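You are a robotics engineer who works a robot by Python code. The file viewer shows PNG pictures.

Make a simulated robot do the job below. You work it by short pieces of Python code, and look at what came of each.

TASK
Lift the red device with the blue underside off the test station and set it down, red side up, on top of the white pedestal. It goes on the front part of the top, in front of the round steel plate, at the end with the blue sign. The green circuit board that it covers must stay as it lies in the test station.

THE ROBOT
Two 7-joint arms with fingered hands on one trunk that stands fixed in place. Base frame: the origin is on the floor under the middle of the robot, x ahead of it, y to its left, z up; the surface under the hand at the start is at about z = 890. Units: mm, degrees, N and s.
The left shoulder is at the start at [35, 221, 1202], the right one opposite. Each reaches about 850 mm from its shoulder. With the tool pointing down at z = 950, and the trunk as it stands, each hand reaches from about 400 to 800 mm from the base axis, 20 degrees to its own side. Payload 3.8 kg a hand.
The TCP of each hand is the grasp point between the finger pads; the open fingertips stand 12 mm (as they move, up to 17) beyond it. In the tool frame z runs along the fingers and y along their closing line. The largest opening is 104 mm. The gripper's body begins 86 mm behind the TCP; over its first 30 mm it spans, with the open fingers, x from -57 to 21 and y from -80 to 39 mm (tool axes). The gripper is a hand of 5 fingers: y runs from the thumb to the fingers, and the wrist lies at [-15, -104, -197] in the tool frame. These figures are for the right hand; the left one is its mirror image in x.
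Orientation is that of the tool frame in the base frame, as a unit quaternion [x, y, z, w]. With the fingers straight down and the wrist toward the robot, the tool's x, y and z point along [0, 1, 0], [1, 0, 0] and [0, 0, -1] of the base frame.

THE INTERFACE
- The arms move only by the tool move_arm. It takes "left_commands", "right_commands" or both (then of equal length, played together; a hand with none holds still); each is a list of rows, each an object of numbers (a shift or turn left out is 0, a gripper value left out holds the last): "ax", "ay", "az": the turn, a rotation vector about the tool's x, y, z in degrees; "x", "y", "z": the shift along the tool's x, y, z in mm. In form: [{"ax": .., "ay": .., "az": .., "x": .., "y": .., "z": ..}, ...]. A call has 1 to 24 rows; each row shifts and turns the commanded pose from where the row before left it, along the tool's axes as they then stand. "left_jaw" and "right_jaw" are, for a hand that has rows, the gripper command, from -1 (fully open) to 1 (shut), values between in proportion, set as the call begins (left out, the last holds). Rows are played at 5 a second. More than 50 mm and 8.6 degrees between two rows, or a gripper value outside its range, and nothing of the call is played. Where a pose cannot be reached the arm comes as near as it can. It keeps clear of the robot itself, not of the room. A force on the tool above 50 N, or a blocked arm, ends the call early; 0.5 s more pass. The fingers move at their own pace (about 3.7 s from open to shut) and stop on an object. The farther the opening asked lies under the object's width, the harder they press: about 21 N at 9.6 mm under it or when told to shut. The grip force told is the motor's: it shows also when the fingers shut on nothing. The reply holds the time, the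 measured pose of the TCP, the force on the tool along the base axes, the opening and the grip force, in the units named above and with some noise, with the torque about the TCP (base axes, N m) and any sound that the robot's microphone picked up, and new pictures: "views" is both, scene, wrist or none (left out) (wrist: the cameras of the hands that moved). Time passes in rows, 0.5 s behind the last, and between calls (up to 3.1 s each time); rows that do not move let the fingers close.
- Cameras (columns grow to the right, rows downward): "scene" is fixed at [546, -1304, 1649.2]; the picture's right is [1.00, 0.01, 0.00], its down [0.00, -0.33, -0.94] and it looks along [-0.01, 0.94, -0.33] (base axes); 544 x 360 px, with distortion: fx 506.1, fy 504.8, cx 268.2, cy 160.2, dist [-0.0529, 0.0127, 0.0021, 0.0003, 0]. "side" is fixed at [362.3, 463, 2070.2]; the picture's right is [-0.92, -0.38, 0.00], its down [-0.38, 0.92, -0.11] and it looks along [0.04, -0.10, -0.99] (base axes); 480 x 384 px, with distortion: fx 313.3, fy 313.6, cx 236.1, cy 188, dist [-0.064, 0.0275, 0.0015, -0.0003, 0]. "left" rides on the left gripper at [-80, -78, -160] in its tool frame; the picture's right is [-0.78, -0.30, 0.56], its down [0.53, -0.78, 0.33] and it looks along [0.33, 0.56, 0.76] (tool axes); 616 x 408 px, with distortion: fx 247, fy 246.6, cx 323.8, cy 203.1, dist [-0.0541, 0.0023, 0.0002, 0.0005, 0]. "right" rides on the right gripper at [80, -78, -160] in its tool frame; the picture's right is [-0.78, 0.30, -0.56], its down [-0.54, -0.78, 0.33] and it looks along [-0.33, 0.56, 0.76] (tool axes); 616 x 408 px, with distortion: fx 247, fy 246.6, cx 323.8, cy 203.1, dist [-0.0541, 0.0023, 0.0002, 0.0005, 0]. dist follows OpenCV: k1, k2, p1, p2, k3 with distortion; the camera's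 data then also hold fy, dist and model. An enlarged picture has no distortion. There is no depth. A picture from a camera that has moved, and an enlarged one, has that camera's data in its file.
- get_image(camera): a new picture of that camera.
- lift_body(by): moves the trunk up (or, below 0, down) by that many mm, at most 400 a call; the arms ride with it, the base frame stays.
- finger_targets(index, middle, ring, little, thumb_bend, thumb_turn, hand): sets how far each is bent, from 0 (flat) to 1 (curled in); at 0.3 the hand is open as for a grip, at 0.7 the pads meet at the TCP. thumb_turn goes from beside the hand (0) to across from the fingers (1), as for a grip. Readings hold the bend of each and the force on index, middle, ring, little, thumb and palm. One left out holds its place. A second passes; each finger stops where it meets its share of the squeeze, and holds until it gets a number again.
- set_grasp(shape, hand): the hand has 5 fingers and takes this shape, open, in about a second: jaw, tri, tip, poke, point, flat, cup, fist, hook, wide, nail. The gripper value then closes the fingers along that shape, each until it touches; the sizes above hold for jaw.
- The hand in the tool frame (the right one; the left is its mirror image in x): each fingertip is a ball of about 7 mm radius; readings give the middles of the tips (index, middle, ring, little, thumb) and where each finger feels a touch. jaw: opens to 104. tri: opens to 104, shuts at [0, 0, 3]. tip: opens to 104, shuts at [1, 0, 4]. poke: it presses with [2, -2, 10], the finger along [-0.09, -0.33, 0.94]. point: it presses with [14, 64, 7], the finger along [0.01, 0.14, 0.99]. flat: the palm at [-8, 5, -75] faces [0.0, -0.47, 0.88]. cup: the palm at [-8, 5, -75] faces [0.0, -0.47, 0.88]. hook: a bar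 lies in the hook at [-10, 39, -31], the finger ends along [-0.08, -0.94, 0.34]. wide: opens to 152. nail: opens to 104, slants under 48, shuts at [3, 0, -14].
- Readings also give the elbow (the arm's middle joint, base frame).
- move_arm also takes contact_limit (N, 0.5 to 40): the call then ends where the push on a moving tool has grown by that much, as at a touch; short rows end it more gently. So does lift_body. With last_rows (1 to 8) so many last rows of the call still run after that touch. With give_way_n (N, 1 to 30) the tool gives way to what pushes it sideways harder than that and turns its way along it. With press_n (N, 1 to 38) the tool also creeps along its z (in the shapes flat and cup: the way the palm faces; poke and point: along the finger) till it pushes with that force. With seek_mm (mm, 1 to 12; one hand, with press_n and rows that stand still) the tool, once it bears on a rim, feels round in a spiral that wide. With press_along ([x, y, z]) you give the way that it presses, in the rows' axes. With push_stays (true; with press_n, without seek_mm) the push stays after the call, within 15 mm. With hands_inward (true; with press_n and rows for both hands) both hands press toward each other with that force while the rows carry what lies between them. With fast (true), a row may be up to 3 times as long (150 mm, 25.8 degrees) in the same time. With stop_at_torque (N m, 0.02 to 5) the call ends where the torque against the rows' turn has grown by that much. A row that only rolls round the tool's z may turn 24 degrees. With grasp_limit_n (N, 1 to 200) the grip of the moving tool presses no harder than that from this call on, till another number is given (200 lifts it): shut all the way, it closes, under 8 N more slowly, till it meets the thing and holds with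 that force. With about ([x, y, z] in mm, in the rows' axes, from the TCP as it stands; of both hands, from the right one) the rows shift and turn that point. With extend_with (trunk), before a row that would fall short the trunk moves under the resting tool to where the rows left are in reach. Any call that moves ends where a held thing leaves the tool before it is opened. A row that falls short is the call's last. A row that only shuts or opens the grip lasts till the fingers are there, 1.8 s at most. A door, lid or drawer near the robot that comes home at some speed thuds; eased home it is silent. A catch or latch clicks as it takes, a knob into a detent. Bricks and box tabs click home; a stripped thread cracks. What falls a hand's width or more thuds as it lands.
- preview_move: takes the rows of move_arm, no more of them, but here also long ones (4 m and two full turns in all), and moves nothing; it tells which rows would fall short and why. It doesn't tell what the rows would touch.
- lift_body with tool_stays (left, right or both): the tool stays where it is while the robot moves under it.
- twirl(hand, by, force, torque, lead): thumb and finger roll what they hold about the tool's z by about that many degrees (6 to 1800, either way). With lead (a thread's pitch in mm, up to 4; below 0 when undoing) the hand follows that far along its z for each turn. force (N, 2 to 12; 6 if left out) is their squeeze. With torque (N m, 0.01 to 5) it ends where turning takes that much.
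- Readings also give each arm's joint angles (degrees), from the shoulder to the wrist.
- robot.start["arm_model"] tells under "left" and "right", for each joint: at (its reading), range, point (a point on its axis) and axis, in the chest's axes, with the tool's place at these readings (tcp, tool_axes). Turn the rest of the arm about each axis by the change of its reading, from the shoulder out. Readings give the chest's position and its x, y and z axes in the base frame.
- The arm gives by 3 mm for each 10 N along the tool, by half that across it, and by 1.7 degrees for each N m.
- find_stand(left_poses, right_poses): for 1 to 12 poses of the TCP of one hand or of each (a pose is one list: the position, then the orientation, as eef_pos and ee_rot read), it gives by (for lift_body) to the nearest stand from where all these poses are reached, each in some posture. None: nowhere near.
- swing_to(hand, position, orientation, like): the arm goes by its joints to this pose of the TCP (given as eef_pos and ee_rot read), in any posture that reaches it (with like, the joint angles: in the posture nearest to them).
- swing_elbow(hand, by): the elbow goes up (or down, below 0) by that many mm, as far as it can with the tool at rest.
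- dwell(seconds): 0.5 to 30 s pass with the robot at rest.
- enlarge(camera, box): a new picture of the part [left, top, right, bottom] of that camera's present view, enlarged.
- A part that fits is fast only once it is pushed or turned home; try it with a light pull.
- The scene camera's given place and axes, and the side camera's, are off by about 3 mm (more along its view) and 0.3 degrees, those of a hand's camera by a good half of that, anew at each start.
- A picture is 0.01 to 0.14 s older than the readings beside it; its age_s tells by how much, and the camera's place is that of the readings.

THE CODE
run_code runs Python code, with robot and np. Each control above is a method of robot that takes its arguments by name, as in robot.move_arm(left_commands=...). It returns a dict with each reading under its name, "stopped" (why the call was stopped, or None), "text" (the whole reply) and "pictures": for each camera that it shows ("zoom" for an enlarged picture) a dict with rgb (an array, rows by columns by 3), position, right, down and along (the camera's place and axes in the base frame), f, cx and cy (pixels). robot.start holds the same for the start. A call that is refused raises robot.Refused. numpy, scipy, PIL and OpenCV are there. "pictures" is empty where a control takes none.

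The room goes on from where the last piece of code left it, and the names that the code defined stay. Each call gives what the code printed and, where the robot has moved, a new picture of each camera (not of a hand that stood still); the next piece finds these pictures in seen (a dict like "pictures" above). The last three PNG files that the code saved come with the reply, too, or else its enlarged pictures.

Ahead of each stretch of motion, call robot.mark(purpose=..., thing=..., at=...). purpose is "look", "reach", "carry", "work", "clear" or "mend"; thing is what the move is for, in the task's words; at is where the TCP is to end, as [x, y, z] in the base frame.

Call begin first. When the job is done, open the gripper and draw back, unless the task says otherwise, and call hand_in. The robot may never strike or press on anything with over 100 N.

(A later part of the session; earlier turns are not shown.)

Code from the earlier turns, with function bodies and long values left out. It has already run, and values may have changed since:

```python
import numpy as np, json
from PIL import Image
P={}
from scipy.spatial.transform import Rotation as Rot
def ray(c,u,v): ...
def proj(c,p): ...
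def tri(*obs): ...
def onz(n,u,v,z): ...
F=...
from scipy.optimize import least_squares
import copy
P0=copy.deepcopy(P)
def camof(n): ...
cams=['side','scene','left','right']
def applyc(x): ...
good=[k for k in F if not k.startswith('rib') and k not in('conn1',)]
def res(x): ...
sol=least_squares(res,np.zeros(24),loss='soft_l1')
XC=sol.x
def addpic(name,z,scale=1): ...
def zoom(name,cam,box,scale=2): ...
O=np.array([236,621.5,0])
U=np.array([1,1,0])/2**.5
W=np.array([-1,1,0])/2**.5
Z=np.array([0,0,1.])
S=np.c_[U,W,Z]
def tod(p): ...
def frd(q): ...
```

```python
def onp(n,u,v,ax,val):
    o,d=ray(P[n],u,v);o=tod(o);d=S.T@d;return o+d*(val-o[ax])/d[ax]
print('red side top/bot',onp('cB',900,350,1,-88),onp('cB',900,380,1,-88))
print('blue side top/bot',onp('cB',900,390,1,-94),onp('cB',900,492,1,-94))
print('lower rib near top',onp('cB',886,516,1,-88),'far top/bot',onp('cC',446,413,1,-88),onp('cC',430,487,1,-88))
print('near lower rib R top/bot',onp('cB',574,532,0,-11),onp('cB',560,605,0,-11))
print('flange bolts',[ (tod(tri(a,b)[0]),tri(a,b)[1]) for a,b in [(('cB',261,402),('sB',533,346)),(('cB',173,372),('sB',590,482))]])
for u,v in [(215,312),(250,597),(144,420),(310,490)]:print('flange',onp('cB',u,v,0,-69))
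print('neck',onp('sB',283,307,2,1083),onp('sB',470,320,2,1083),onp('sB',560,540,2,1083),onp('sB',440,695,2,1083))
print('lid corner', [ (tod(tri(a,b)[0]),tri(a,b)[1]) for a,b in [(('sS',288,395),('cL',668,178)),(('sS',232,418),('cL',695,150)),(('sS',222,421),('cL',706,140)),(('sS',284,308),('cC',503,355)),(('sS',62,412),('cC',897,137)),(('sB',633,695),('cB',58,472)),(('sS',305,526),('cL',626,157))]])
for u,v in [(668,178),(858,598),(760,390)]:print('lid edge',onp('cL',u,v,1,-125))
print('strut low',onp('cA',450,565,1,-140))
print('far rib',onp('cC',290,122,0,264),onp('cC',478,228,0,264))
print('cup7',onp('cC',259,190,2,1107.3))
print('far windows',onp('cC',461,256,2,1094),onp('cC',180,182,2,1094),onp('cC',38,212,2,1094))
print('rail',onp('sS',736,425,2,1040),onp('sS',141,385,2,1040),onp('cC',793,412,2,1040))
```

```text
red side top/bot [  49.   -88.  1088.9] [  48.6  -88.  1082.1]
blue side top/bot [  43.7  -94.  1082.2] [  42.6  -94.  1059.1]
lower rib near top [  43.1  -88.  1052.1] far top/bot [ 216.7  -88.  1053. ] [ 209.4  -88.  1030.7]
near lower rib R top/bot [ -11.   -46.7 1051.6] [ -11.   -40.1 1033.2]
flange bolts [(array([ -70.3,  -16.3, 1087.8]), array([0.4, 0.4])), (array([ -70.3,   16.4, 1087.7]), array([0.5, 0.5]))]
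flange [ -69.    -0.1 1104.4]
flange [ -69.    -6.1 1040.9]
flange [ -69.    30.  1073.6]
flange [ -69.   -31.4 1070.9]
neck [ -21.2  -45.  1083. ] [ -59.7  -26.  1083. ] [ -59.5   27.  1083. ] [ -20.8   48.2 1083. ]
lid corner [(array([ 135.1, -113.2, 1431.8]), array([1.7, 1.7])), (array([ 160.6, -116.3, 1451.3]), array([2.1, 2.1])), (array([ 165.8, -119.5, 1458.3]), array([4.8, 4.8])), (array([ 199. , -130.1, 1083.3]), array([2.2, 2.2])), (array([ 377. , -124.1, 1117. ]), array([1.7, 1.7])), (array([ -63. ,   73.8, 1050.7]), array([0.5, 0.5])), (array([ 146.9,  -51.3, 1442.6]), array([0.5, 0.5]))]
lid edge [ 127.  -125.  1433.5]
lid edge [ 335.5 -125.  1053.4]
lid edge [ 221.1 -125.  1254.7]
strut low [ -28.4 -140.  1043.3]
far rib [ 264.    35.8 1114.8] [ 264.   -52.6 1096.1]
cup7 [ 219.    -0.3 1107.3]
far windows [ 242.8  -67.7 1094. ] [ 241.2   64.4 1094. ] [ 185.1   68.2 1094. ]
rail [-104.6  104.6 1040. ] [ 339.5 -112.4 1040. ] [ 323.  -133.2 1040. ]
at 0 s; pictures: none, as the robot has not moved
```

```python
zoom('cH','scene',[180,58,270,118])
zoom('cI','scene',[195,40,295,106])
zoom('sH','side',[205,185,315,273])
print('bush',onp('cC',350,85,1,74),onp('cC',655,155,1,-74),onp('cL',543,192,1,74))
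for u,v in [(668,178),(858,598),(760,390)]:print('lid edge',onp('cL',u,v,1,-115))
print('far pin',onp('cC',537,392,1,-74))
print('gasket',onp('cC',620,0,1,-105),onp('cC',775,350,1,-105))
```

```text
bush [ 324.    74.  1109.9] [ 321.  -74. 1113.] [ 161.1   74.  1403.9]
lid edge [ 135.7 -115.  1432.1]
lid edge [ 345.7 -115.  1049.3]
lid edge [ 230.4 -115.  1252. ]
far pin [ 268.3  -74.  1046. ]
gasket [ 276.5 -105.  1175.5] [ 343.4 -105.  1050.4]
at 0 s; pictures: cH.png, cI.png, sH.png
```

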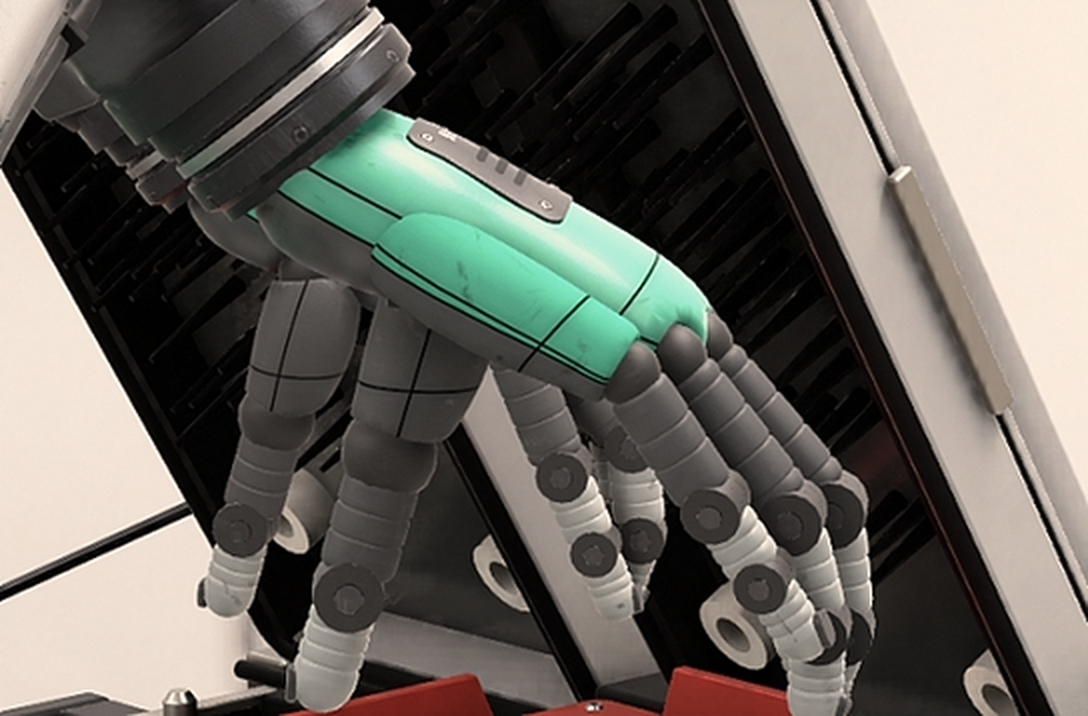

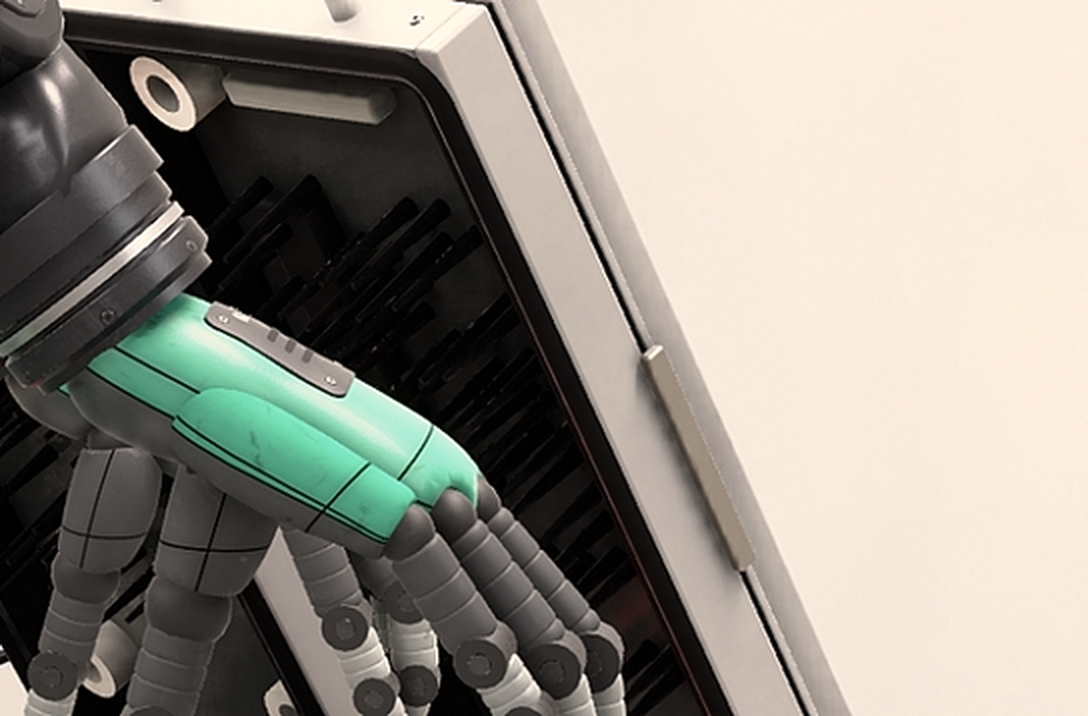

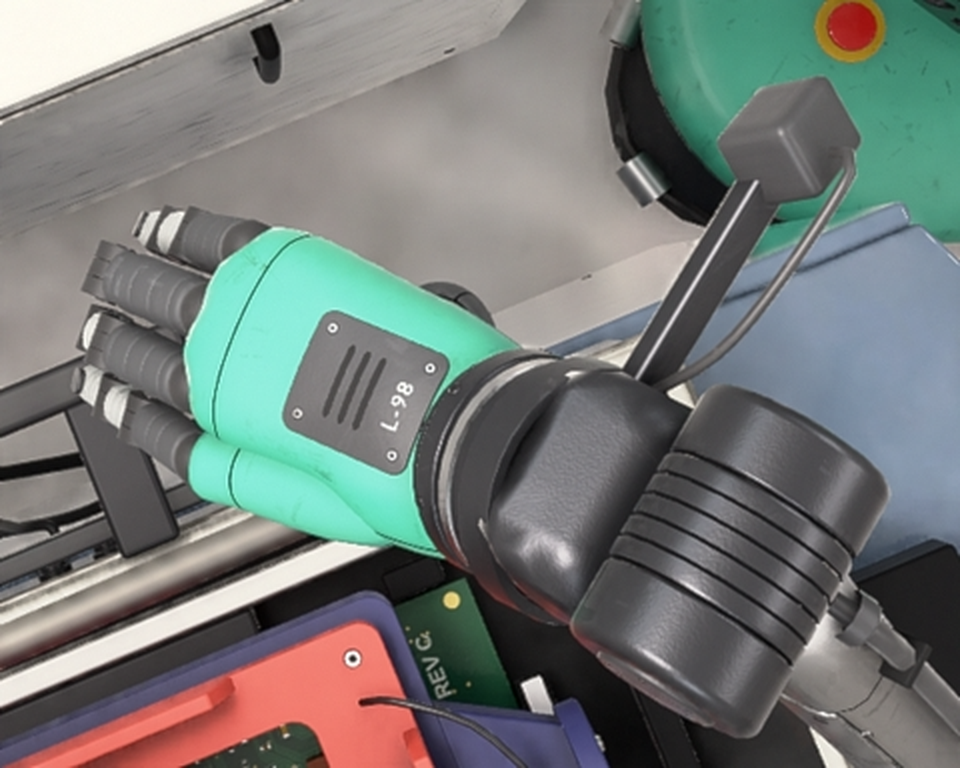

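```python
st=robot.start
def pose(r,h='left'):return np.array(r[h+'_eef_pos'],float),Rot.from_quat(r[h+'_ee_rot']).as_matrix()
def ontool(n,u,v,pR,x):
    p,R=pR;o,d=ray(P[n],u,v);o=R.T@(o-p);d=R.T@d;return o+d*(x-o[0])/d[0]
pr=pose(st,'right');pl=pose(st)
for k,(u,v,x) in {'little MCP':(632,372,-47),'little PIP':(709,518,-53),'little DIP':(758,589,-51),'ring MCP':(682,350,-31),'ring PIP':(791,527,-39),'ring DIP':(812,638,-36),'mid PIP':(838,515,-20),'mid DIP':(845,635,-19),'thumb IP':(349,598,-10),'thumb MCP':(390,455,0),'thumb tip':(325,685,0)}.items():print(k,ontool('cH',u,v,pr,x))
for k,(u,v,x) in {'L index PIP':(561,478,-16),'L index DIP':(593,555,-14),'L index tip':(616,600,-6),'L thumb IP':(236,531,-10),'L thumb tip':(228,595,0),'L mid PIP':(626,450,3),'L mid DIP':(641,541,3)}.items():print(k,ontool('cH',u,v,pl,x))
def Rgrip(phi,yaw=0):
    f=np.radians(phi);z=np.sin(f)*U-np.cos(f)*Z;y=W;x=np.cross(y,z)
    return Rot.from_euler('z',yaw,degrees=True).as_matrix()@np.c_[x,y,z]
def rows_from(poses,p0,R0):
    rows=[]
    for p,R in poses:
        d=R0.T@(p-p0);a=np.degrees(Rot.from_matrix(R0.T@R).as_rotvec())
        rows.append(dict(x=float(d[0]),y=float(d[1]),z=float(d[2]),ax=float(a[0]),ay=float(a[1]),az=float(a[2])));p0,R0=p,R
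    return rows
Rg=Rgrip(24);pg=frd([90,-4,1075])
r=robot.preview_move(left_commands=rows_from([(pg-80*Rg[:,2],Rg),(pg,Rg)],*pl))
print(r['text'])
```

```text
little MCP [-47.   21.6 -82.7]
little PIP [-53.   38.6 -50.4]
little DIP [-51.   49.3 -33.4]
ring MCP [-31.   32.  -84.5]
ring PIP [-39.   56.5 -45. ]
ring DIP [-36.   60.7 -18.2]
mid PIP [-20.   66.5 -43.5]
mid DIP [-19.   67.6 -14.6]
thumb IP [-10.  -49.3 -21.8]
thumb MCP [  0.  -39.4 -53.8]
thumb tip [  0.  -57.2   1.8]
L index PIP [-16.   45.4 -38.9]
L index DIP [-14.   54.  -15.1]
L index tip [-6.  59.8  0.6]
L thumb IP [-10.  -52.8 -22.1]
L thumb tip [  0.  -57.7  -0.2]
L mid PIP [  3.   63.5 -43.2]
L mid DIP [  3.   67.1 -15.4]
left hand would fall short: row 1 (row 1: joint 1, 6 at its end (1 is at the shoulder); short by 26.0 mm and 18.0 degrees; another posture of the arm reaches the last pose; with extend_with the robot looks for a place from which the rows are in reach)
left fingertips at the last pose, as now bent (base frame): [[266.0, 729.0, 1076.0], [255.0, 719.0, 1068.0], [242.0, 707.0, 1065.0], [229.0, 690.0, 1076.0], [345.0, 642.0, 1074.0]]
at 0 s; pictures: scene, side
```

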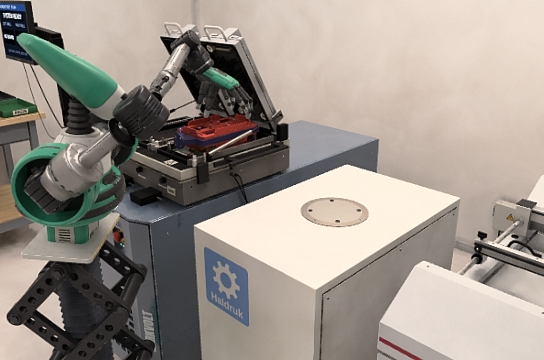

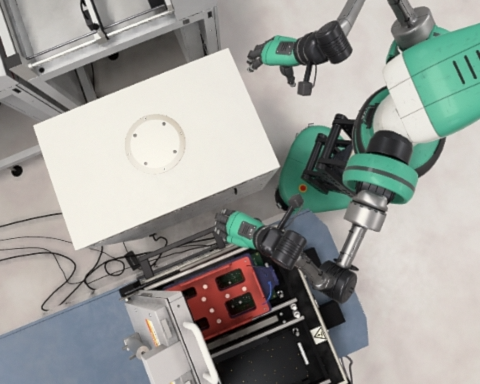

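```python
AM=st['arm_model']
chest=[np.array(st['chest position'],float),np.array(st['chest axes'],float).T]
def fk(q,h='left',ch=None):
    ch=ch or chest
    m=AM[h];R=np.eye(3);t=np.zeros(3);pts=[]
    for i in range(7):
        a=np.array(m['axis'][i]);a=a/np.linalg.norm(a);c=np.array(m['point'][i])
        pts.append(R@c+t)
        Ri=Rot.from_rotvec(a*np.radians(q[i]-m['at'][i])).as_matrix()
        t=t+R@(c-Ri@c);R=R@Ri
    p=R@np.array(m['tcp'])+t;Rt=R@np.array(m['tool_axes']).T
    return ch[0]+ch[1]@p,ch[1]@Rt,[ch[0]+ch[1]@x for x in pts]
q0=np.array(st['left_joint angles']);print(fk(q0)[0],fk(q0)[1],fk(q0)[2])
lim=np.array(AM['left']['range'])
def ik(p,R,qi,ch=None,wq=0.003):
    def f(q):
        a,B,_=fk(q,ch=ch);return np.r_[a-p,3*np.degrees(Rot.from_matrix(B@R.T).as_rotvec()),wq*(q-qi)]
    s=least_squares(f,np.clip(qi,lim[:,0]+.1,lim[:,1]-.1),bounds=(lim[:,0],lim[:,1]),max_nfev=60)
    return s.x,np.linalg.norm(s.fun[:6])
rng=np.random.default_rng(0)
def sols(p,R,n=25,ch=None):
    out=[]
    for i in range(n):
        q,e=ik(p,R,rng.uniform(lim[:,0],lim[:,1]),ch)
        if e<.5: out.append((min((q-lim[:,0]).min(),(lim[:,1]-q).min()),q,tod(fk(q,ch=ch)[2][3])))
    out.sort(key=lambda a:a[1][0])
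    for o in out:print(round(o[0],1),o[1],o[2])
print('grip');sols(pg,Rg,40)
print('lifted');sols(pg+50*Z-100*U,Rg,40)
print('place');sols(frd([-109,-570,935]),Rgrip(24,-90),40)
```

```text
[ 347.1  460.1 1232.9] [[ 0.  1. -0.]
 [ 1. -0.  0.]
 [ 0. -0. -1.]] [array([  35.6,  151.7, 1202.6]), array([  35.6,  220.7, 1202.6]), array([  31.2,  306.9, 1187.2]), array([  39.6,  512.8, 1173.9]), array([ 108.3,  520.4, 1258.1]), array([ 242.8,  475.1, 1430.3]), array([ 275.9,  475.1, 1386.3])]
grip
0.0 [ -66.    74.3   82.6  105.1   43.7 -109.7  130. ] [-253.7   95.7 1182.5]
3.4 [ -54.8   73.7   73.9  105.1 -139.6  111.6  -52.3] [-251.8   92.7 1168. ]
2.1 [ -47.6   73.    68.5  105.1 -142.   112.9  -53.9] [-250.5   90.  1158. ]
1.9 [ -46.4   72.8   67.6  105.1   37.6 -113.1  125.8] [-250.3   89.5 1156.3]
0.0 [ -35.7   71.2   59.8  105.1 -146.5  115.   -57.2] [-248.    83.9 1139.9]
0.0 [ -35.7   71.2   59.8  105.1 -146.5  115.   -57.2] [-248.    83.9 1139.9]
0.0 [ -0.4 147.  -40.6 105.1  98.6 -54.8 148.1] [-270.1  -49.  1433.9]
9.7 [  9.7 137.3 -38.4 105.  -91.8  66.1 -31.2] [-271.1    3.5 1405.9]
23.9 [  27.4  123.1  -39.9  105.  -105.6   82.3  -33.7] [-268.9   62.7 1343.9]
24.2 [ 27.9 122.8 -40.1 105.1  74.2 -82.5 146.2] [-268.9   63.7 1342.5]
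0.0 [  29.9   32.6   40.7  105.1  -33.4 -115.    71.6] [-217.6 -103.6  998.5]
15.5 [  48.5   15.4   49.3  105.1  122.4   99.5 -124.3] [-210.6 -215.6 1016.3]
24.4 [ 57.4   8.6  54.8 105.1 -66.7 -90.6  51.1] [-210.  -261.  1042.4]
27.6 [ 63.7   4.6  59.1 105.1 -72.6 -84.3  48.7] [-210.4 -287.8 1065.7]
14.7 [  67.3  108.3  -61.6  105.1   56.6 -100.3  138.1] [-260.9   97.7 1246.2]
21.0 [  77.1   -2.    68.7  105.1   96.2   71.2 -134.1] [-213.5 -328.9 1122.9]
11.1 [  82.5  106.4  -72.8  105.1   52.1 -103.9  135.4] [-258.4   99.1 1223. ]
18.4 [  84.8   -4.6   74.6  105.1   89.9   63.9 -134.5] [-216.3 -343.3 1158.7]
17.7 [  87.8   -5.3   76.9  105.1   87.4   61.1 -134.4] [-217.6 -347.1 1172.9]
8.5 [  95.7  105.6  -83.   105.1   48.6 -106.5  133.2] [-256.4   98.5 1205.4]
6.2 [ 108.6  105.5  -93.1  105.1   45.2 -108.8  131. ] [-254.5   96.8 1189.2]
17.1 [ 118.6   -5.9  101.   105.1   54.    34.9 -122.3] [-234.3 -334.2 1315.4]
17.7 [ 121.4   -5.3  103.2  105.1 -130.5  -32.9   60.5] [-236.1 -328.6 1327.2]
19.5 [ 128.1   -3.5  108.3  105.1   36.3   28.7 -110.5] [-240.5 -311.5 1355.1]
9.6 [ 132.5   -1.9  111.6  105.1 -154.4  -26.4   77.4] [-243.6 -297.8 1372.4]
24.4 [139.7   1.4 116.9 105.1   4.8  24.6 -86.6] [-248.5 -270.8 1398.3]
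0.0 [ 144.3  108.8 -120.2  105.1   33.5 -115.   122.8] [-248.    83.8 1139.7]
4.8 [147.9   6.1 122.7 105.1 159.2 -25.8 113.3] [-254.2 -233.7 1422.8]
16.6 [152.1   8.9 125.4 105.1 147.4 -27.7 122.2] [-257.  -212.6 1432.5]
lifted
0.0 [ 33.9 147.  -44.  125.7 -92.5  76.8 -31.7] [-367.4   49.9 1417.3]
0.0 [ 33.9 147.  -44.1 125.7  87.5 -76.8 148.3] [-367.5   50.  1417.3]
0.0 [  43.8   17.3   45.6  125.7  -59.5 -115.    42.5] [-217.2 -198.1 1003.2]
0.0 [  43.8   17.3   45.6  125.7  -59.5 -115.    42.5] [-217.2 -198.1 1003.2]
0.0 [  43.8   17.3   45.6  125.7  -59.5 -115.    42.5] [-217.2 -198.1 1003.2]
0.0 [  43.8   17.3   45.6  125.7  120.5  115.  -137.6] [-217.1 -198.3 1003.3]
0.0 [  43.8   17.3   45.6  125.7  120.5  115.  -137.6] [-217.1 -198.3 1003.3]
12.8 [  55.5    6.8   49.4  125.7  -70.6 -102.2   36.2] [-219.5 -267.1 1034.7]
13.1 [  55.8    6.5   49.5  125.7  -70.8 -101.9   36.1] [-219.7 -268.7 1035.7]
13.3 [  55.9    6.4   49.6  125.7  -70.9 -101.7   36. ] [-219.7 -269.3 1036.2]
16.5 [  57.1  130.5  -50.   125.7 -106.4   98.1  -35.2] [-345.7  113.9 1323.1]
11.8 [  64.5  126.8  -53.4  125.7 -110.1  103.2  -36.9] [-338.6  122.6 1296.6]
18.3 [ 70.5  -4.6  56.7 125.7 -81.9 -85.6  32.1] [-231.  -334.4 1096. ]
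3.8 [  79.   121.6  -61.6  125.7   63.2 -111.2  139.4] [-326.1  130.2 1251.9]
2.4 [  82.   120.8  -63.5  125.7 -118.1  112.6  -41.4] [-323.6  130.6 1243.7]
9.7 [ 86.6 -13.3  66.5 125.7 -92.2 -69.3  31.3] [-249.6 -375.  1171.9]
0.0 [  87.5  119.5  -67.   125.7 -120.4  115.   -42.8] [-319.3  130.8 1229.4]
0.0 [  87.6  119.5  -67.1  125.7   59.5 -115.   137.2] [-319.3  130.8 1229.3]
0.0 [  87.6  119.5  -67.1  125.7   59.5 -115.   137.2] [-319.3  130.8 1229.3]
3.5 [ 109.4  -19.5   82.1  125.7   72.3   49.  -144.6] [-280.2 -385.7 1277.6]
2.8 [ 123.7  -20.2   92.5  125.7 -120.9  -37.8   42.7] [-300.1 -370.  1338.3]
4.4 [ 136.9  -18.6  101.9  125.7 -139.3  -29.1   56. ] [-318.4 -341.6 1389.1]
5.1 [ 140.4  -17.9  104.3  125.7   34.2   27.2 -118.8] [-323.1 -331.7 1401.7]
5.2 [ 140.7  -17.8  104.5  125.7   33.6   27.1 -118.4] [-323.5 -330.9 1402.7]
0.0 [159.7 -10.7 117.2 125.8 164.  -24.1 103.4] [-348.6 -258.2 1460.9]
0.0 [159.7 -10.7 117.2 125.8 164.  -24.1 103.4] [-348.6 -258.2 1460.9]
9.0 [161.  -10.  118.  125.7 -19.6  24.6 -73.6] [-350.1 -252.1 1464. ]
5.3 [161.7  -9.7 118.4 125.8 158.7 -24.8 107.9] [-351.  -249.1 1465.5]
3.2 [166.8  -6.7 121.5 125.8 145.6 -27.3 118.7] [-356.9 -223.  1476.3]
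place
0.0 [ -59.1  147.    43.5  109.6 -129.2   58.6  -33.1] [-155.3 -210.7 1295.3]
0.0 [ -59.1  147.    43.5  109.6 -129.2   58.6  -33.1] [-155.3 -210.7 1295.3]
0.0 [-59.1 147.   43.4 109.6  50.8 -58.5 146.9] [-155.3 -210.7 1295.4]
0.0 [-59.1 147.   43.4 109.6  50.8 -58.5 146.9] [-155.3 -210.7 1295.4]
0.0 [ 20.1 -23.   -0.8 109.6 -32.4 -80.6  43.7] [-436.3 -292.4  950.9]
0.0 [  20.1  -23.    -0.8  109.6  147.6   80.6 -136.3] [-436.3 -292.4  950.9]
9.0 [ 20.6 -14.   -6.1 109.6 -26.6 -84.6  50.8] [-403.  -267.8  938.4]
9.8 [  20.8  -12.8   -6.8  109.6  154.2   85.1 -128.2] [-398.3 -264.6  937.3]
0.0 [  23.5    0.9  -15.   109.6  164.    89.6 -116.4] [-342.4 -228.4  934.6]
24.4 [ 24.7   5.3 -17.8 109.6 -12.6 -90.6  67.6] [-323.9 -217.5  937.7]
23.1 [ 28.2  14.2 -24.1 109.6  -5.4 -91.9  76. ] [-285.6 -196.7  950.2]
22.9 [ 28.8  15.5 -25.1 109.6  -4.3 -92.1  77.3] [-279.8 -193.8  952.9]
22.8 [ 29.8  17.5 -26.8 109.6  -2.5 -92.2  79.4] [-271.  -189.5  957.3]
22.8 [ 33.   22.8 -31.6 109.6   2.2 -92.2  84.9] [-247.8 -178.8  971.6]
23.0 [ 35.4  26.1 -34.9 109.6   5.2 -92.   88.4] [-233.5 -172.7  982.3]
24.4 [ 42.4  33.5 -44.2 109.6  12.5 -90.6  97. ] [-201.8 -161.2 1013.1]
25.3 [ 46.2  36.5 -48.9 109.6  15.7 -89.7 100.7] [-189.2 -157.6 1028.7]
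0.0 [  46.6   36.7  -49.4  109.6 -164.    89.6  -79. ] [-188.  -157.3 1030.3]
0.0 [  46.6   36.7  -49.4  109.6 -164.    89.6  -79. ] [-188.  -157.3 1030.3]
0.0 [  46.6   36.7  -49.4  109.6 -164.    89.6  -79. ] [-188.  -157.3 1030.3]
7.0 [  57.1   42.3  -62.   109.6 -157.    86.7  -70.6] [-163.4 -152.9 1070.1]
12.8 [  68.1   45.4  -74.9  109.6 -151.2   83.3  -63.6] [-147.5 -153.4 1107.9]
34.4 [  91.5   45.9 -101.6  109.6   38.5  -75.1  128.8] [-133.2 -165.3 1183.2]
23.9 [  94.9   45.3 -105.5  109.6 -140.1   73.7  -49.4] [-132.9 -168.4 1194.5]
23.7 [ 110.1   40.3 -123.3  109.6   46.   -66.2  139.2] [-138.9 -187.4 1249.3]
19.7 [ 113.5   38.4 -127.3  109.7 -132.6   64.1  -38.6] [-142.6 -193.7 1263.1]
at 0 s; pictures: none, as the robot has not moved
```

```python
from scipy.spatial.transform import Slerp
def interp(a,b,n):
    s=Slerp([0,1],Rot.from_matrix([a[1],b[1]]))
    return [(a[0]+(b[0]-a[0])*t,s(t).as_matrix()) for t in np.linspace(0,1,n+1)[1:]]
Rg=Rgrip(20);pg=frd([88,-4.5,1074]);pre=(pg-90*Rg[:,2],Rg)
Rp=Rgrip(20,-90);pp=frd([-109,-570,934])
def qp(p,R):return list(map(float,p))+list(map(float,Rot.from_matrix(R).as_quat()))
print(robot.find_stand(left_poses=[qp(*pre),qp(pg,Rg),qp(pg+70*Z-120*U,Rg),qp(pp,Rp)])['text'])
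for dz in (100,170):
    ch=[chest[0]+dz*Z,chest[1]]
    q=q0.copy()
    for k in range(1,6): q,e=ik(*pl,q,[chest[0]+dz*k/5*Z,chest[1]],0.05)
    path=interp(pl,pre,8)+[(pg,Rg),(pg+70*Z-120*U,Rg)]+interp((pg+70*Z-120*U,Rg),(pp+200*Z,Rp),6)+[(pp,Rp)]
    print(dz,q)
    for p,R in path:
        q,e=ik(p,R,q,ch,0.05);print(tod(p),q,round(e,1),tod(fk(q,ch=ch)[2][3]))
```

```text
by: 0.0
100 [-16.6  63.2  63.2 122.5  79.5 -98.7   8.2]
[ -24.2 -168.3 1222.7] [-18.3  58.   65.6 126.5  69.  -99.4  19.4] 0.0 [-268.6   72.4 1176.7]
[ -12.6 -144.9 1213.6] [ -19.8   54.3   66.4  129.6   58.4 -100.3   31.1] 0.0 [-282.6   73.6 1162.9]
[  -0.9 -121.5 1204.4] [ -21.1   52.1   65.6  131.3   48.  -102.1   43.7] 0.0 [-291.9   74.3 1155.1]
[  10.7  -98.1 1195.2] [ -21.8   51.5   63.5  131.3   38.2 -105.1   56.8] 0.0 [-294.9   74.5 1152.7]
[  22.3  -74.7 1186.1] [ -21.6   52.3   60.2  129.2   29.9 -109.4   70.3] 0.0 [-291.4   73.6 1154.4]
[  34.   -51.3 1176.9] [ -20.1   54.1   56.2  125.    23.6 -114.6   83.5] 0.0 [-282.3   70.6 1158.7]
[  45.6  -27.9 1167.7] [ -37.6   63.1   63.7  118.7   32.4 -115.   107.6] 0.2 [-277.5   96.  1213.8]
[  57.2   -4.5 1158.6] [ -56.1   70.2   74.3  110.4   42.5 -115.   128.1] 0.1 [-265.8  101.3 1260.8]
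[  88.    -4.5 1074. ] [ -59.7   73.9   62.5  102.4   43.  -101.1  136.3] 0.0 [-253.2   93.5 1266.4]
[ -32.    -4.5 1144. ] [ -66.    54.8   81.7  131.7   45.6 -115.   133.8] 8.8 [-340.1  134.6 1251.4]
[ -44.8  -98.7 1142.3] [ -66.    64.1   78.8  139.    49.1 -115.   137.2] 6.2 [-297.1  119.6 1264. ]
[ -57.7 -193.  1140.7] [ -66.    79.3   76.1  140.9   53.2 -114.6  142. ] 0.0 [-234.1   80.7 1287.4]
[ -70.5 -287.2 1139. ] [ -66.    94.8   74.2  138.7   55.6 -109.3  143. ] 0.0 [-184.    25.4 1312.2]
[ -83.3 -381.5 1137.3] [ -66.   109.8   72.9  132.4   56.6 -101.4  140.2] 0.0 [-151.7  -40.2 1335.5]
[ -96.2 -475.7 1135.7] [-66.  123.7  71.8 122.8  57.  -90.9 133.4] 0.0 [-138.3 -106.7 1354.4]
[-109. -570. 1134.] [-66.  136.8  70.2 109.7  58.8 -77.9 123.5] 0.0 [-140.8 -171.8 1368.9]
[-109. -570.  934.] [-66.  147.   36.8 105.7  42.1 -47.2 151.2] 35.8 [-147.6 -215.3 1363.5]
170 [-21.7  53.4  59.2 126.6  72.4 -92.    4. ]
[ -24.2 -168.3 1222.7] [-23.2  47.9  60.9 130.1  61.8 -91.4  15.5] 0.0 [-309.5   73.9 1210.2]
[ -12.6 -144.9 1213.6] [-24.1  43.8  60.8 132.6  50.6 -91.6  27.9] 0.0 [-326.2   71.8 1197. ]
[  -0.9 -121.5 1204.4] [-24.1  41.3  59.1 133.6  39.4 -93.2  41.1] 0.0 [-335.5   68.2 1188. ]
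[  10.7  -98.1 1195.2] [-23.1  40.3  56.1 133.   28.7 -96.6  54.6] 0.0 [-336.6   63.6 1182.3]
[  22.3  -74.7 1186.1] [ -20.8   40.7   52.3  130.3   19.3 -101.5   67.8] 0.0 [-329.8   57.3 1179. ]
[  34.   -51.3 1176.9] [ -17.1   41.8   48.3  125.7   11.7 -107.3   80.3] 0.0 [-316.6   48.6 1177.1]
[  45.6  -27.9 1167.7] [ -11.9   43.2   44.4  119.     5.8 -113.2   91.9] 0.0 [-299.4   36.8 1176.3]
[  57.2   -4.5 1158.6] [  11.3   29.5   42.8  110.4  -22.7 -115.    82.7] 0.2 [-276.7  -62.2 1132.1]
[  88.    -4.5 1074. ] [  10.1   25.4   41.1   98.9  -23.1 -101.9   90.5] 0.0 [-292.2  -72.9 1120.1]
[ -32.    -4.5 1144. ] [   6.    12.5   49.1  130.1  -31.6 -115.    73.1] 0.1 [-347.6  -98.7 1092.7]
[ -44.8  -98.7 1142.3] [   4.7    7.2   36.1  137.6  -32.5 -115.    70.5] 0.0 [-370.9 -119.4 1084.9]
[ -57.7 -193.  1140.7] [   4.6    5.5   21.5  140.   -33.  -114.6   69.8] 0.0 [-379.5 -132.4 1082.7]
[ -70.5 -287.2 1139. ] [   7.6    4.5    8.1  137.7  -32.9 -112.9   68.5] 0.0 [-375.6 -152.7 1083.4]
[ -83.3 -381.5 1137.3] [  13.     2.8   -2.4  131.4  -30.8 -109.3   66.1] 0.0 [-366.2 -182.2 1087.9]
[ -96.2 -475.7 1135.7] [  20.     0.1   -9.5  121.8  -26.4 -103.7   62.6] 0.0 [-354.9 -218.3 1098. ]
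[-109. -570. 1134.] [ 28.2  -3.3 -13.7 108.7 -20.2 -96.3  57.7] 0.0 [-342.  -258.6 1116.5]
[-109. -570.  934.] [ 14.8  -0.3 -15.1  89.8 -22.8 -66.1  70.5] 0.0 [-376.7 -203.5 1089.7]
at 0 s; pictures: scene, side
```

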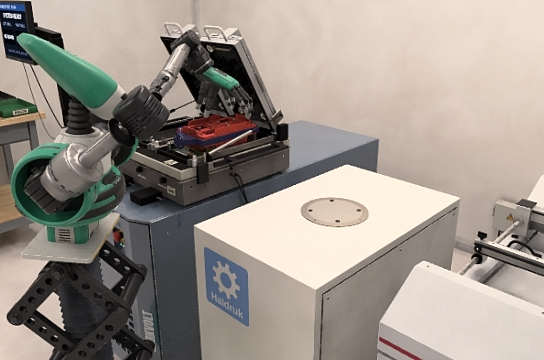

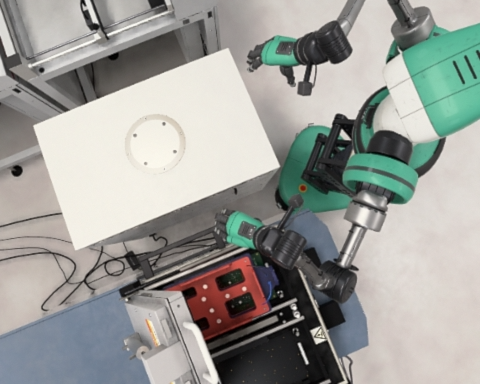

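```python
robot.mark(purpose='reach',thing='red device',at=[float(x) for x in pg])
r=robot.lift_body(by=165,tool_stays='left');print(r['text'])
chest=[np.array(r['chest position'],float),np.array(r['chest axes'],float).T]
q1=np.array(r['left_joint angles']);print(fk(q1)[0])
sols(*pre,30)
```

```text
time: 3.2
left_eef_pos: [346.1, 461.6, 1232.0]
left_ee_rot: [0.707, 0.707, 0.0, 0.001]
left_wrist_force: [-0.1, 0.1, -0.2]
left_torque: [-0.07, 0.01, -0.02]
left_grip_width: 103.7
left_grasp_force: 0.0
left_shape: jaw
left_bend: [0.3, 0.3, 0.3, 0.3, 0.3, 0.97]
left_finger forces: [0.1, 0.0, 0.0, 0.1, 0.0, 0.0]
left_fingertips: [[-5.6, 58.1, 2.0], [11.0, 59.1, 3.7], [28.8, 59.6, -0.4], [42.7, 58.0, -18.7], [-0.2, -58.6, 2.1]]
left_joint angles: [-23.7, 57.9, 53.9, 123.0, 71.6, -89.5, 5.7]
left_elbow: [-28.7, 477.2, 1240.2]
right_eef_pos: [424.4, 82.1, 1464.4]
right_ee_rot: [0.707, 0.707, 0.0, -0.001]
right_wrist_force: [1.0, 0.2, -0.3]
right_torque: [0.01, 0.0, -0.02]
right_grip_width: 103.6
right_grasp_force: 0.1
right_shape: jaw
right_bend: [0.3, 0.3, 0.3, 0.3, 0.3, 0.97]
right_finger forces: [0.0, 0.1, 0.0, 0.0, 0.0, 0.1]
right_fingertips: [[6.0, 58.0, 3.2], [-11.0, 58.6, 3.8], [-27.4, 59.5, -1.0], [-42.8, 56.7, -19.4], [0.0, -58.6, 2.3]]
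right_joint angles: [125.1, 8.0, -79.9, 80.6, -93.6, 99.3, -107.9]
right_elbow: [249.8, -233.5, 1545.7]
trunk travel left (down, up): [-442.0, 14.0]
chest position: [-29.2, 1.2, 1371.9]
chest axes: [[1.0, 0.0, -0.0011], [0.0, 1.0, -0.0001], [0.0011, 0.0001, 1.0]]
[ 346.7  462.  1232.4]
0.0 [ -66.    74.3   65.5  106.6 -135.6  105.2  -41.7] [-268.7  111.8 1339.4]
0.0 [ -66.    74.3   65.5  106.6 -135.6  105.2  -41.7] [-268.7  111.8 1339.4]
8.0 [ -57.    72.9   58.7  106.6   41.6 -107.   136.4] [-269.8  110.3 1325.7]
0.0 [-21.2 147.  -37.9 106.6 -79.7  46.4 -23.3] [-243.   -75.4 1582.8]
13.9 [ -7.8 133.1 -35.4 106.6  86.2 -61.9 157.8] [-247.9    1.2 1554.2]
18.7 [ -2.5 128.3 -35.6 106.6 -98.1  67.2 -22.9] [-249.9   24.3 1538.4]
23.2 [   3.1  123.8  -36.5  106.6 -102.1   72.1  -23.8] [-252.    44.3 1521. ]
0.0 [  10.5   30.3   38.8  106.6  -24.1 -115.    84.4] [-279.3  -54.4 1137.5]
4.3 [  17.5   22.9   41.9  106.6  -34.8 -110.7   76.2] [-278.4  -99.7 1129.4]
32.2 [  19.4  114.2  -42.8  106.6 -111.    82.8  -27.1] [-256.9   80.5 1474.9]
30.5 [  22.8  112.8  -44.7  106.6 -112.5   84.5  -27.7] [-257.7   85.1 1466.7]
8.7 [  23.1   17.3   45.   106.6  -42.7 -106.3   70.4] [-277.1 -136.6 1129.5]
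17.8 [ 33.4   8.3  51.4 106.6 -54.8 -97.2  62.3] [-273.9 -198.6 1143.5]
25.2 [  36.8  108.5  -53.6  106.6 -117.4   89.8  -30.2] [-260.4   97.9 1438.7]
22.6 [ 39.3 108.  -55.4 106.6  61.9 -90.5 149.4] [-260.8   99.5 1434.5]
24.7 [ 42.7   1.7  58.  106.6 -63.9 -88.3  57. ] [-270.3 -246.9 1168.7]
22.8 [ 45.9  -0.2  60.3 106.6 -66.8 -85.2  55.6] [-268.9 -261.1 1179.2]
18.4 [ 54.8  -4.6  67.1 106.6 -74.  -76.8  52.6] [-265.2 -294.6 1212.3]
10.5 [ 110.1  105.3 -111.4  106.6 -134.5  104.5  -40.9] [-268.3  112.2 1344.6]
9.3 [ 116.5  106.1 -116.4  106.6   43.7 -105.7  137.8] [-269.1  111.5 1335.6]
20.8 [ 117.2   -2.2  117.   106.6   35.3   23.4 -104.2] [-242.5 -300.9 1493.9]
11.1 [145.1  18.7 135.9 106.6 -57.   30.5 -33.3] [-240.1 -164.8 1581.3]
10.6 [146.   19.6 136.4 106.6 -58.9  31.4 -32.2] [-240.2 -159.2 1582.4]
8.3 [150.7  24.3 138.7 106.6 112.1 -36.6 152.5] [-241.  -128.5 1586.2]
0.0 [170.   44.7 144.4 106.6  88.2 -59.4 157.9] [-247.   -10.2 1560.6]
at 3 s; pictures: scene, right, side
```

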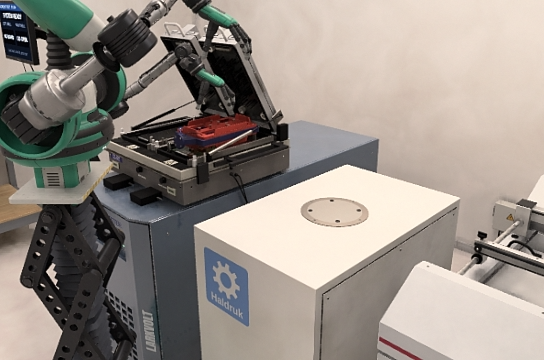

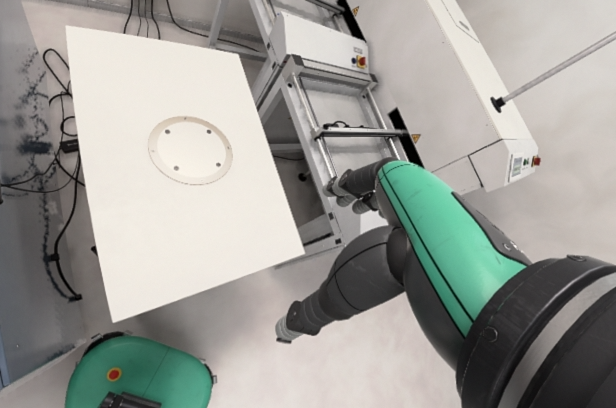

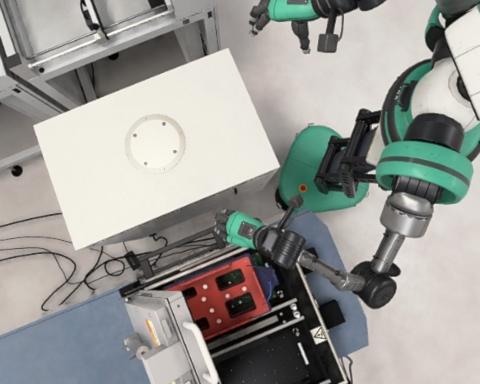

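```python
last=r
HP=np.array([[-6,59,10],[11,68,8],[29,62,6],[50,58,-14],[0,-62,10],[-24,30,-85],[58,25,-85],[-100,-78,-160],[-90,-90,-195],[-45,-104,-230],[75,-104,-230]])
def lidgap(d): # distance in front of the lid's face
    n=np.array([-383,0,-210.]);n/=np.linalg.norm(n)
    return (d-np.array([135.7,0,1432]))@n
for back in (90,120):
    pre=(pg-back*Rg[:,2],Rg)
    qg,e=ik(*pre,np.array([38,5,55,106,-60,-92,59.]));print(back,qg,e)
    for t in np.linspace(0,1,11):
        p,R,pts=fk(q1+(qg-q1)*t);D=np.array([tod(p+R@h) for h in HP])
        print(round(t,1),tod(p),'minz',D[:,2].min().round(),'lid',lidgap(D).min().round(),'elbow',tod(pts[3]),'z',S.T@R[:,2])
pl=pose(last)
print(robot.preview_move(left_commands=rows_from(interp(pl,pre,18)+[(pg,Rg),(pg+70*Z-120*U,Rg)],*pl))['text'])
```

```text
90 [ 38.4   4.6  54.9 106.6 -59.9 -92.4  59.2] 2.0295523495155337e-06
0.0 [ -34.5 -191.  1232.4] minz 1222.0 lid 153.0 elbow [-285.1   88.1 1241.6] z [ 0.  0. -1.]
0.1 [  10.3 -157.2 1244.5] minz 1228.0 lid 122.0 elbow [-289.6   73.4 1215.8] z [ 0.1 -0.1 -1. ]
0.2 [  45.4 -118.8 1252. ] minz 1230.0 lid 98.0 elbow [-291.8   53.2 1191.6] z [ 0.2 -0.1 -1. ]
0.3 [  70.7  -79.4 1252.8] minz 1227.0 lid 80.0 elbow [-291.8   28.1 1170. ] z [ 0.3 -0.1 -1. ]
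0.4 [  86.6  -42.9 1246.2] minz 1220.0 lid 74.0 elbow [-290.    -1.5 1152.2] z [ 0.3 -0.1 -0.9]
0.5 [  94.2  -12.6 1233. ] minz 1209.0 lid 82.0 elbow [-286.8  -34.8 1139. ] z [ 0.4 -0.1 -0.9]
0.6 [  95.     8.8 1215.2] minz 1195.0 lid 94.0 elbow [-282.8  -71.  1130.9] z [ 0.4 -0.1 -0.9]
0.7 [  90.3   20.  1195.6] minz 1179.0 lid 91.0 elbow [-278.7 -109.1 1128.5] z [ 0.4 -0.1 -0.9]
0.8 [  81.6   20.7 1177.6] minz 1164.0 lid 84.0 elbow [-275.  -148.3 1131.9] z [ 0.4 -0.1 -0.9]
0.9 [  70.2   11.9 1164.3] minz 1149.0 lid 80.0 elbow [-272.6 -187.6 1141.1] z [ 0.4 -0.  -0.9]
1.0 [  57.2   -4.5 1158.6] minz 1143.0 lid 77.0 elbow [-272.  -225.9 1155.9] z [ 0.3 -0.  -0.9]
120 [ 40.2   5.5  53.1 109.4 -61.5 -95.8  55.8] 1.9664453877620882e-05
0.0 [ -34.5 -191.  1232.4] minz 1222.0 lid 153.0 elbow [-285.1   88.1 1241.6] z [ 0.  0. -1.]
0.1 [   9.1 -157.8 1245.1] minz 1228.0 lid 122.0 elbow [-289.    73.1 1216. ] z [ 0.1 -0.  -1. ]
0.2 [  43.2 -120.5 1254. ] minz 1232.0 lid 98.0 elbow [-290.5   52.6 1192.1] z [ 0.2 -0.1 -1. ]
0.3 [  67.6  -82.3 1257. ] minz 1231.0 lid 80.0 elbow [-289.7   27.2 1171. ] z [ 0.3 -0.1 -1. ]
0.4 [  82.7  -46.9 1253.3] minz 1227.0 lid 73.0 elbow [-287.    -2.6 1153.7] z [ 0.3 -0.1 -0.9]
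0.5 [  89.7  -17.4 1243.6] minz 1219.0 lid 80.0 elbow [-282.9  -36.2 1141.1] z [ 0.4 -0.1 -0.9]
0.6 [  89.7    3.8 1229.6] minz 1208.0 lid 91.0 elbow [-278.1  -72.5 1133.8] z [ 0.4 -0.1 -0.9]
0.7 [  84.3   15.4 1214. ] minz 1196.0 lid 90.0 elbow [-273.1 -110.8 1132.2] z [ 0.4 -0.1 -0.9]
0.8 [  74.6   17.2 1199.7] minz 1186.0 lid 81.0 elbow [-268.7 -150.1 1136.6] z [ 0.4 -0.1 -0.9]
0.9 [  61.9    9.9 1189.8] minz 1175.0 lid 76.0 elbow [-265.5 -189.3 1147. ] z [ 0.4 -0.  -0.9]
1.0 [  47.    -4.5 1186.8] minz 1171.0 lid 73.0 elbow [-264.3 -227.5 1162.9] z [ 0.3 -0.  -0.9]
every row is in reach
left fingertips at the last pose, as now bent (base frame): [[180.0, 641.0, 1145.0], [168.0, 630.0, 1138.0], [156.0, 619.0, 1136.0], [143.0, 602.0, 1149.0], [259.0, 554.0, 1143.0]]
at 3 s; pictures: scene, side
```

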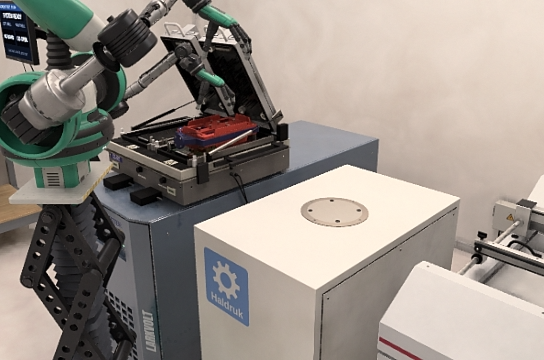

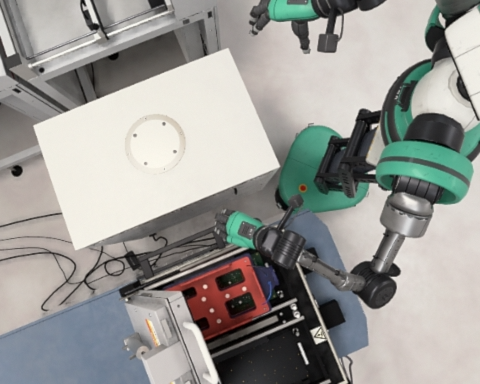

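```python
robot.mark(purpose='reach',thing='red device',at=[float(x) for x in pg])
r=robot.swing_to(hand='left',position=[float(x) for x in pre[0]],orientation=[float(x) for x in Rot.from_matrix(Rg).as_quat()],like=[float(x) for x in qg])
def show(r):
    p,R=pose(r)
    print('t',r['time'],'stopped',r['stopped'],'| tcp(dev)',tod(p),'F',S.T@np.array(r['left_wrist_force']),'T',np.round(S.T@np.array(r['left_torque']),2).tolist())
    print(' width',r['left_grip_width'],'gf',r['left_grasp_force'],'bend',r['left_bend'],'ff',r['left_finger forces'])
    print(' tips',r['left_fingertips']);print(' tips(dev)',[tod(p+R@np.array(t)).round(1).tolist() for t in r['left_fingertips']])
    print(' q',r['left_joint angles'],'elbow',tod(r['left_elbow']),'chest',r['chest position'])
    for k in r:
        if 'touch' in k or 'sound' in k: print(' ',k,r[k])
show(r)
if not r['stopped'] and np.linalg.norm(pose(r)[0]-pre[0])<5:
    cur=(pg-50*Rg[:,2],Rg)
    r=robot.move_arm(left_commands=rows_from(interp(pre,cur,8),*pre),left_jaw=0.0);show(r)
last=r
```

```text
t 6.5 stopped None | tcp(dev) [  48.1   -5.2 1186.1] F [-0.6 -0.6 -0.4] T [-0.04, 0.01, -0.01]
 width 103.7 gf 0.1 bend [0.3, 0.3, 0.3, 0.3, 0.3, 0.97] ff [0.0, 0.1, 0.1, 0.0, 0.0, 0.0]
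 tips [[-5.6, 58.1, 2.0], [11.0, 59.1, 3.7], [28.8, 59.6, -0.4], [42.7, 58.0, -18.7], [-0.2, -58.6, 2.1]]
 tips(dev) [[53.9, 52.9, 1185.8], [38.9, 53.8, 1178.6], [20.8, 54.3, 1176.3], [1.5, 52.7, 1188.8], [49.1, -63.8, 1184.5]]
 q [41.0, 5.2, 53.7, 109.1, -61.9, -95.1, 55.6] elbow [-265.2 -231.8 1166.5] chest [-30.1, 0.7, 1372.4]
t 8.8 stopped None | tcp(dev) [  70.4   -4.2 1122.6] F [ 0.4 -0.5  0.5] T [0.0, 0.0, 0.03]
 width 52.4 gf 0.1 bend [0.5, 0.5, 0.5, 0.5, 0.5, 1.0] ff [0.0, 0.0, 0.0, 0.0, 0.0, 0.0]
 tips [[-6.0, 33.2, 3.6], [11.6, 34.2, 4.5], [26.9, 33.6, 0.1], [41.5, 35.5, -11.7], [0.0, -33.9, 3.4]]
 tips(dev) [[77.2, 29.0, 1121.2], [61.0, 29.9, 1114.3], [45.1, 29.3, 1113.2], [27.4, 31.2, 1119.3], [71.7, -38.2, 1119.5]]
 q [37.5, 3.6, 57.6, 101.8, -58.9, -87.3, 63.3] elbow [-278.4 -226.3 1154.3] chest [-30.0, 0.6, 1372.3]
at 9 s; pictures: scene, left, side
```

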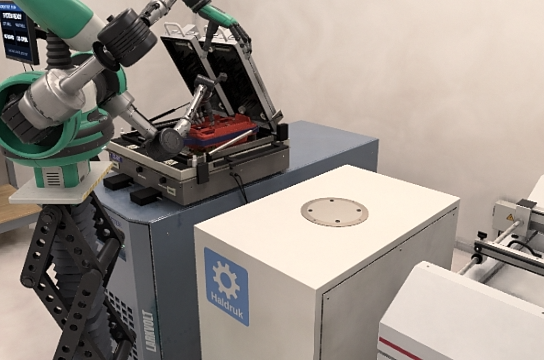

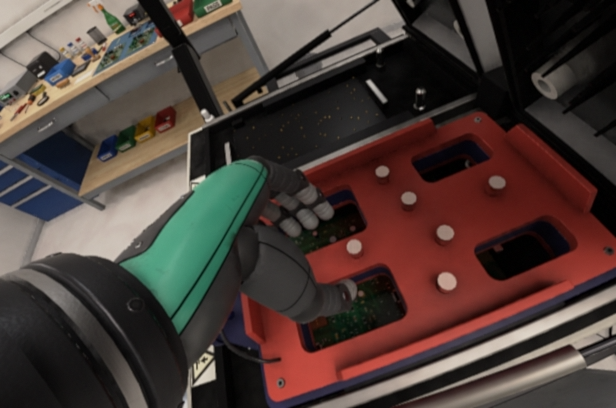

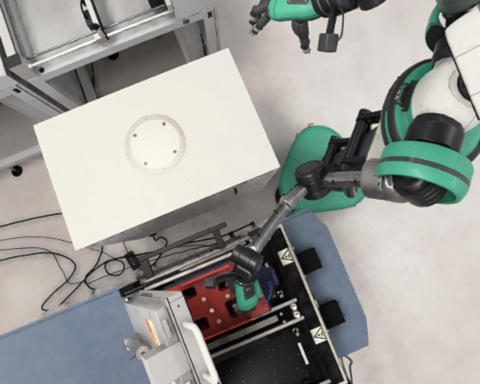

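```python
from PIL import ImageDraw
def overlay(name,r,T=None,gain=1.0):
    c=P[name];im=Image.open(name+'.png').convert('RGB')
    if gain!=1: im=Image.fromarray((255*(np.array(im)/255.)**(1/gain)).astype('uint8'))
    d=ImageDraw.Draw(im)
    f=(lambda q:frd(q)) if T is None else T
    for (u0,u1,w0,w1) in [(22,106,-66,-21),(21,107,12,67),(172,243,-66,-36),(172,243,32,68),(-12,270,-89,89)]:
        pts=[tuple(proj(c,f([a,b,1094]))) for a,b in[(u0,w0),(u1,w0),(u1,w1),(u0,w1),(u0,w0)]];d.line(pts,fill=(255,255,0))
    p,R=pose(r)
    for t in r['left_fingertips']:
        x,y=proj(c,p+R@np.array(t));d.ellipse([x-3,y-3,x+3,y+3],fill=(0,255,255))
    im.save(name+'.png')
zoom('lB','left',[230,160,530,360]);overlay('lB',last,gain=1.4)
zoom('sC','side',[195,265,285,337]);overlay('sC',last)
zoom('cD','scene',[175,95,255,148]);overlay('cD',last)
```

```text
at 9 s; pictures: lB.png, sC.png, cD.png
```

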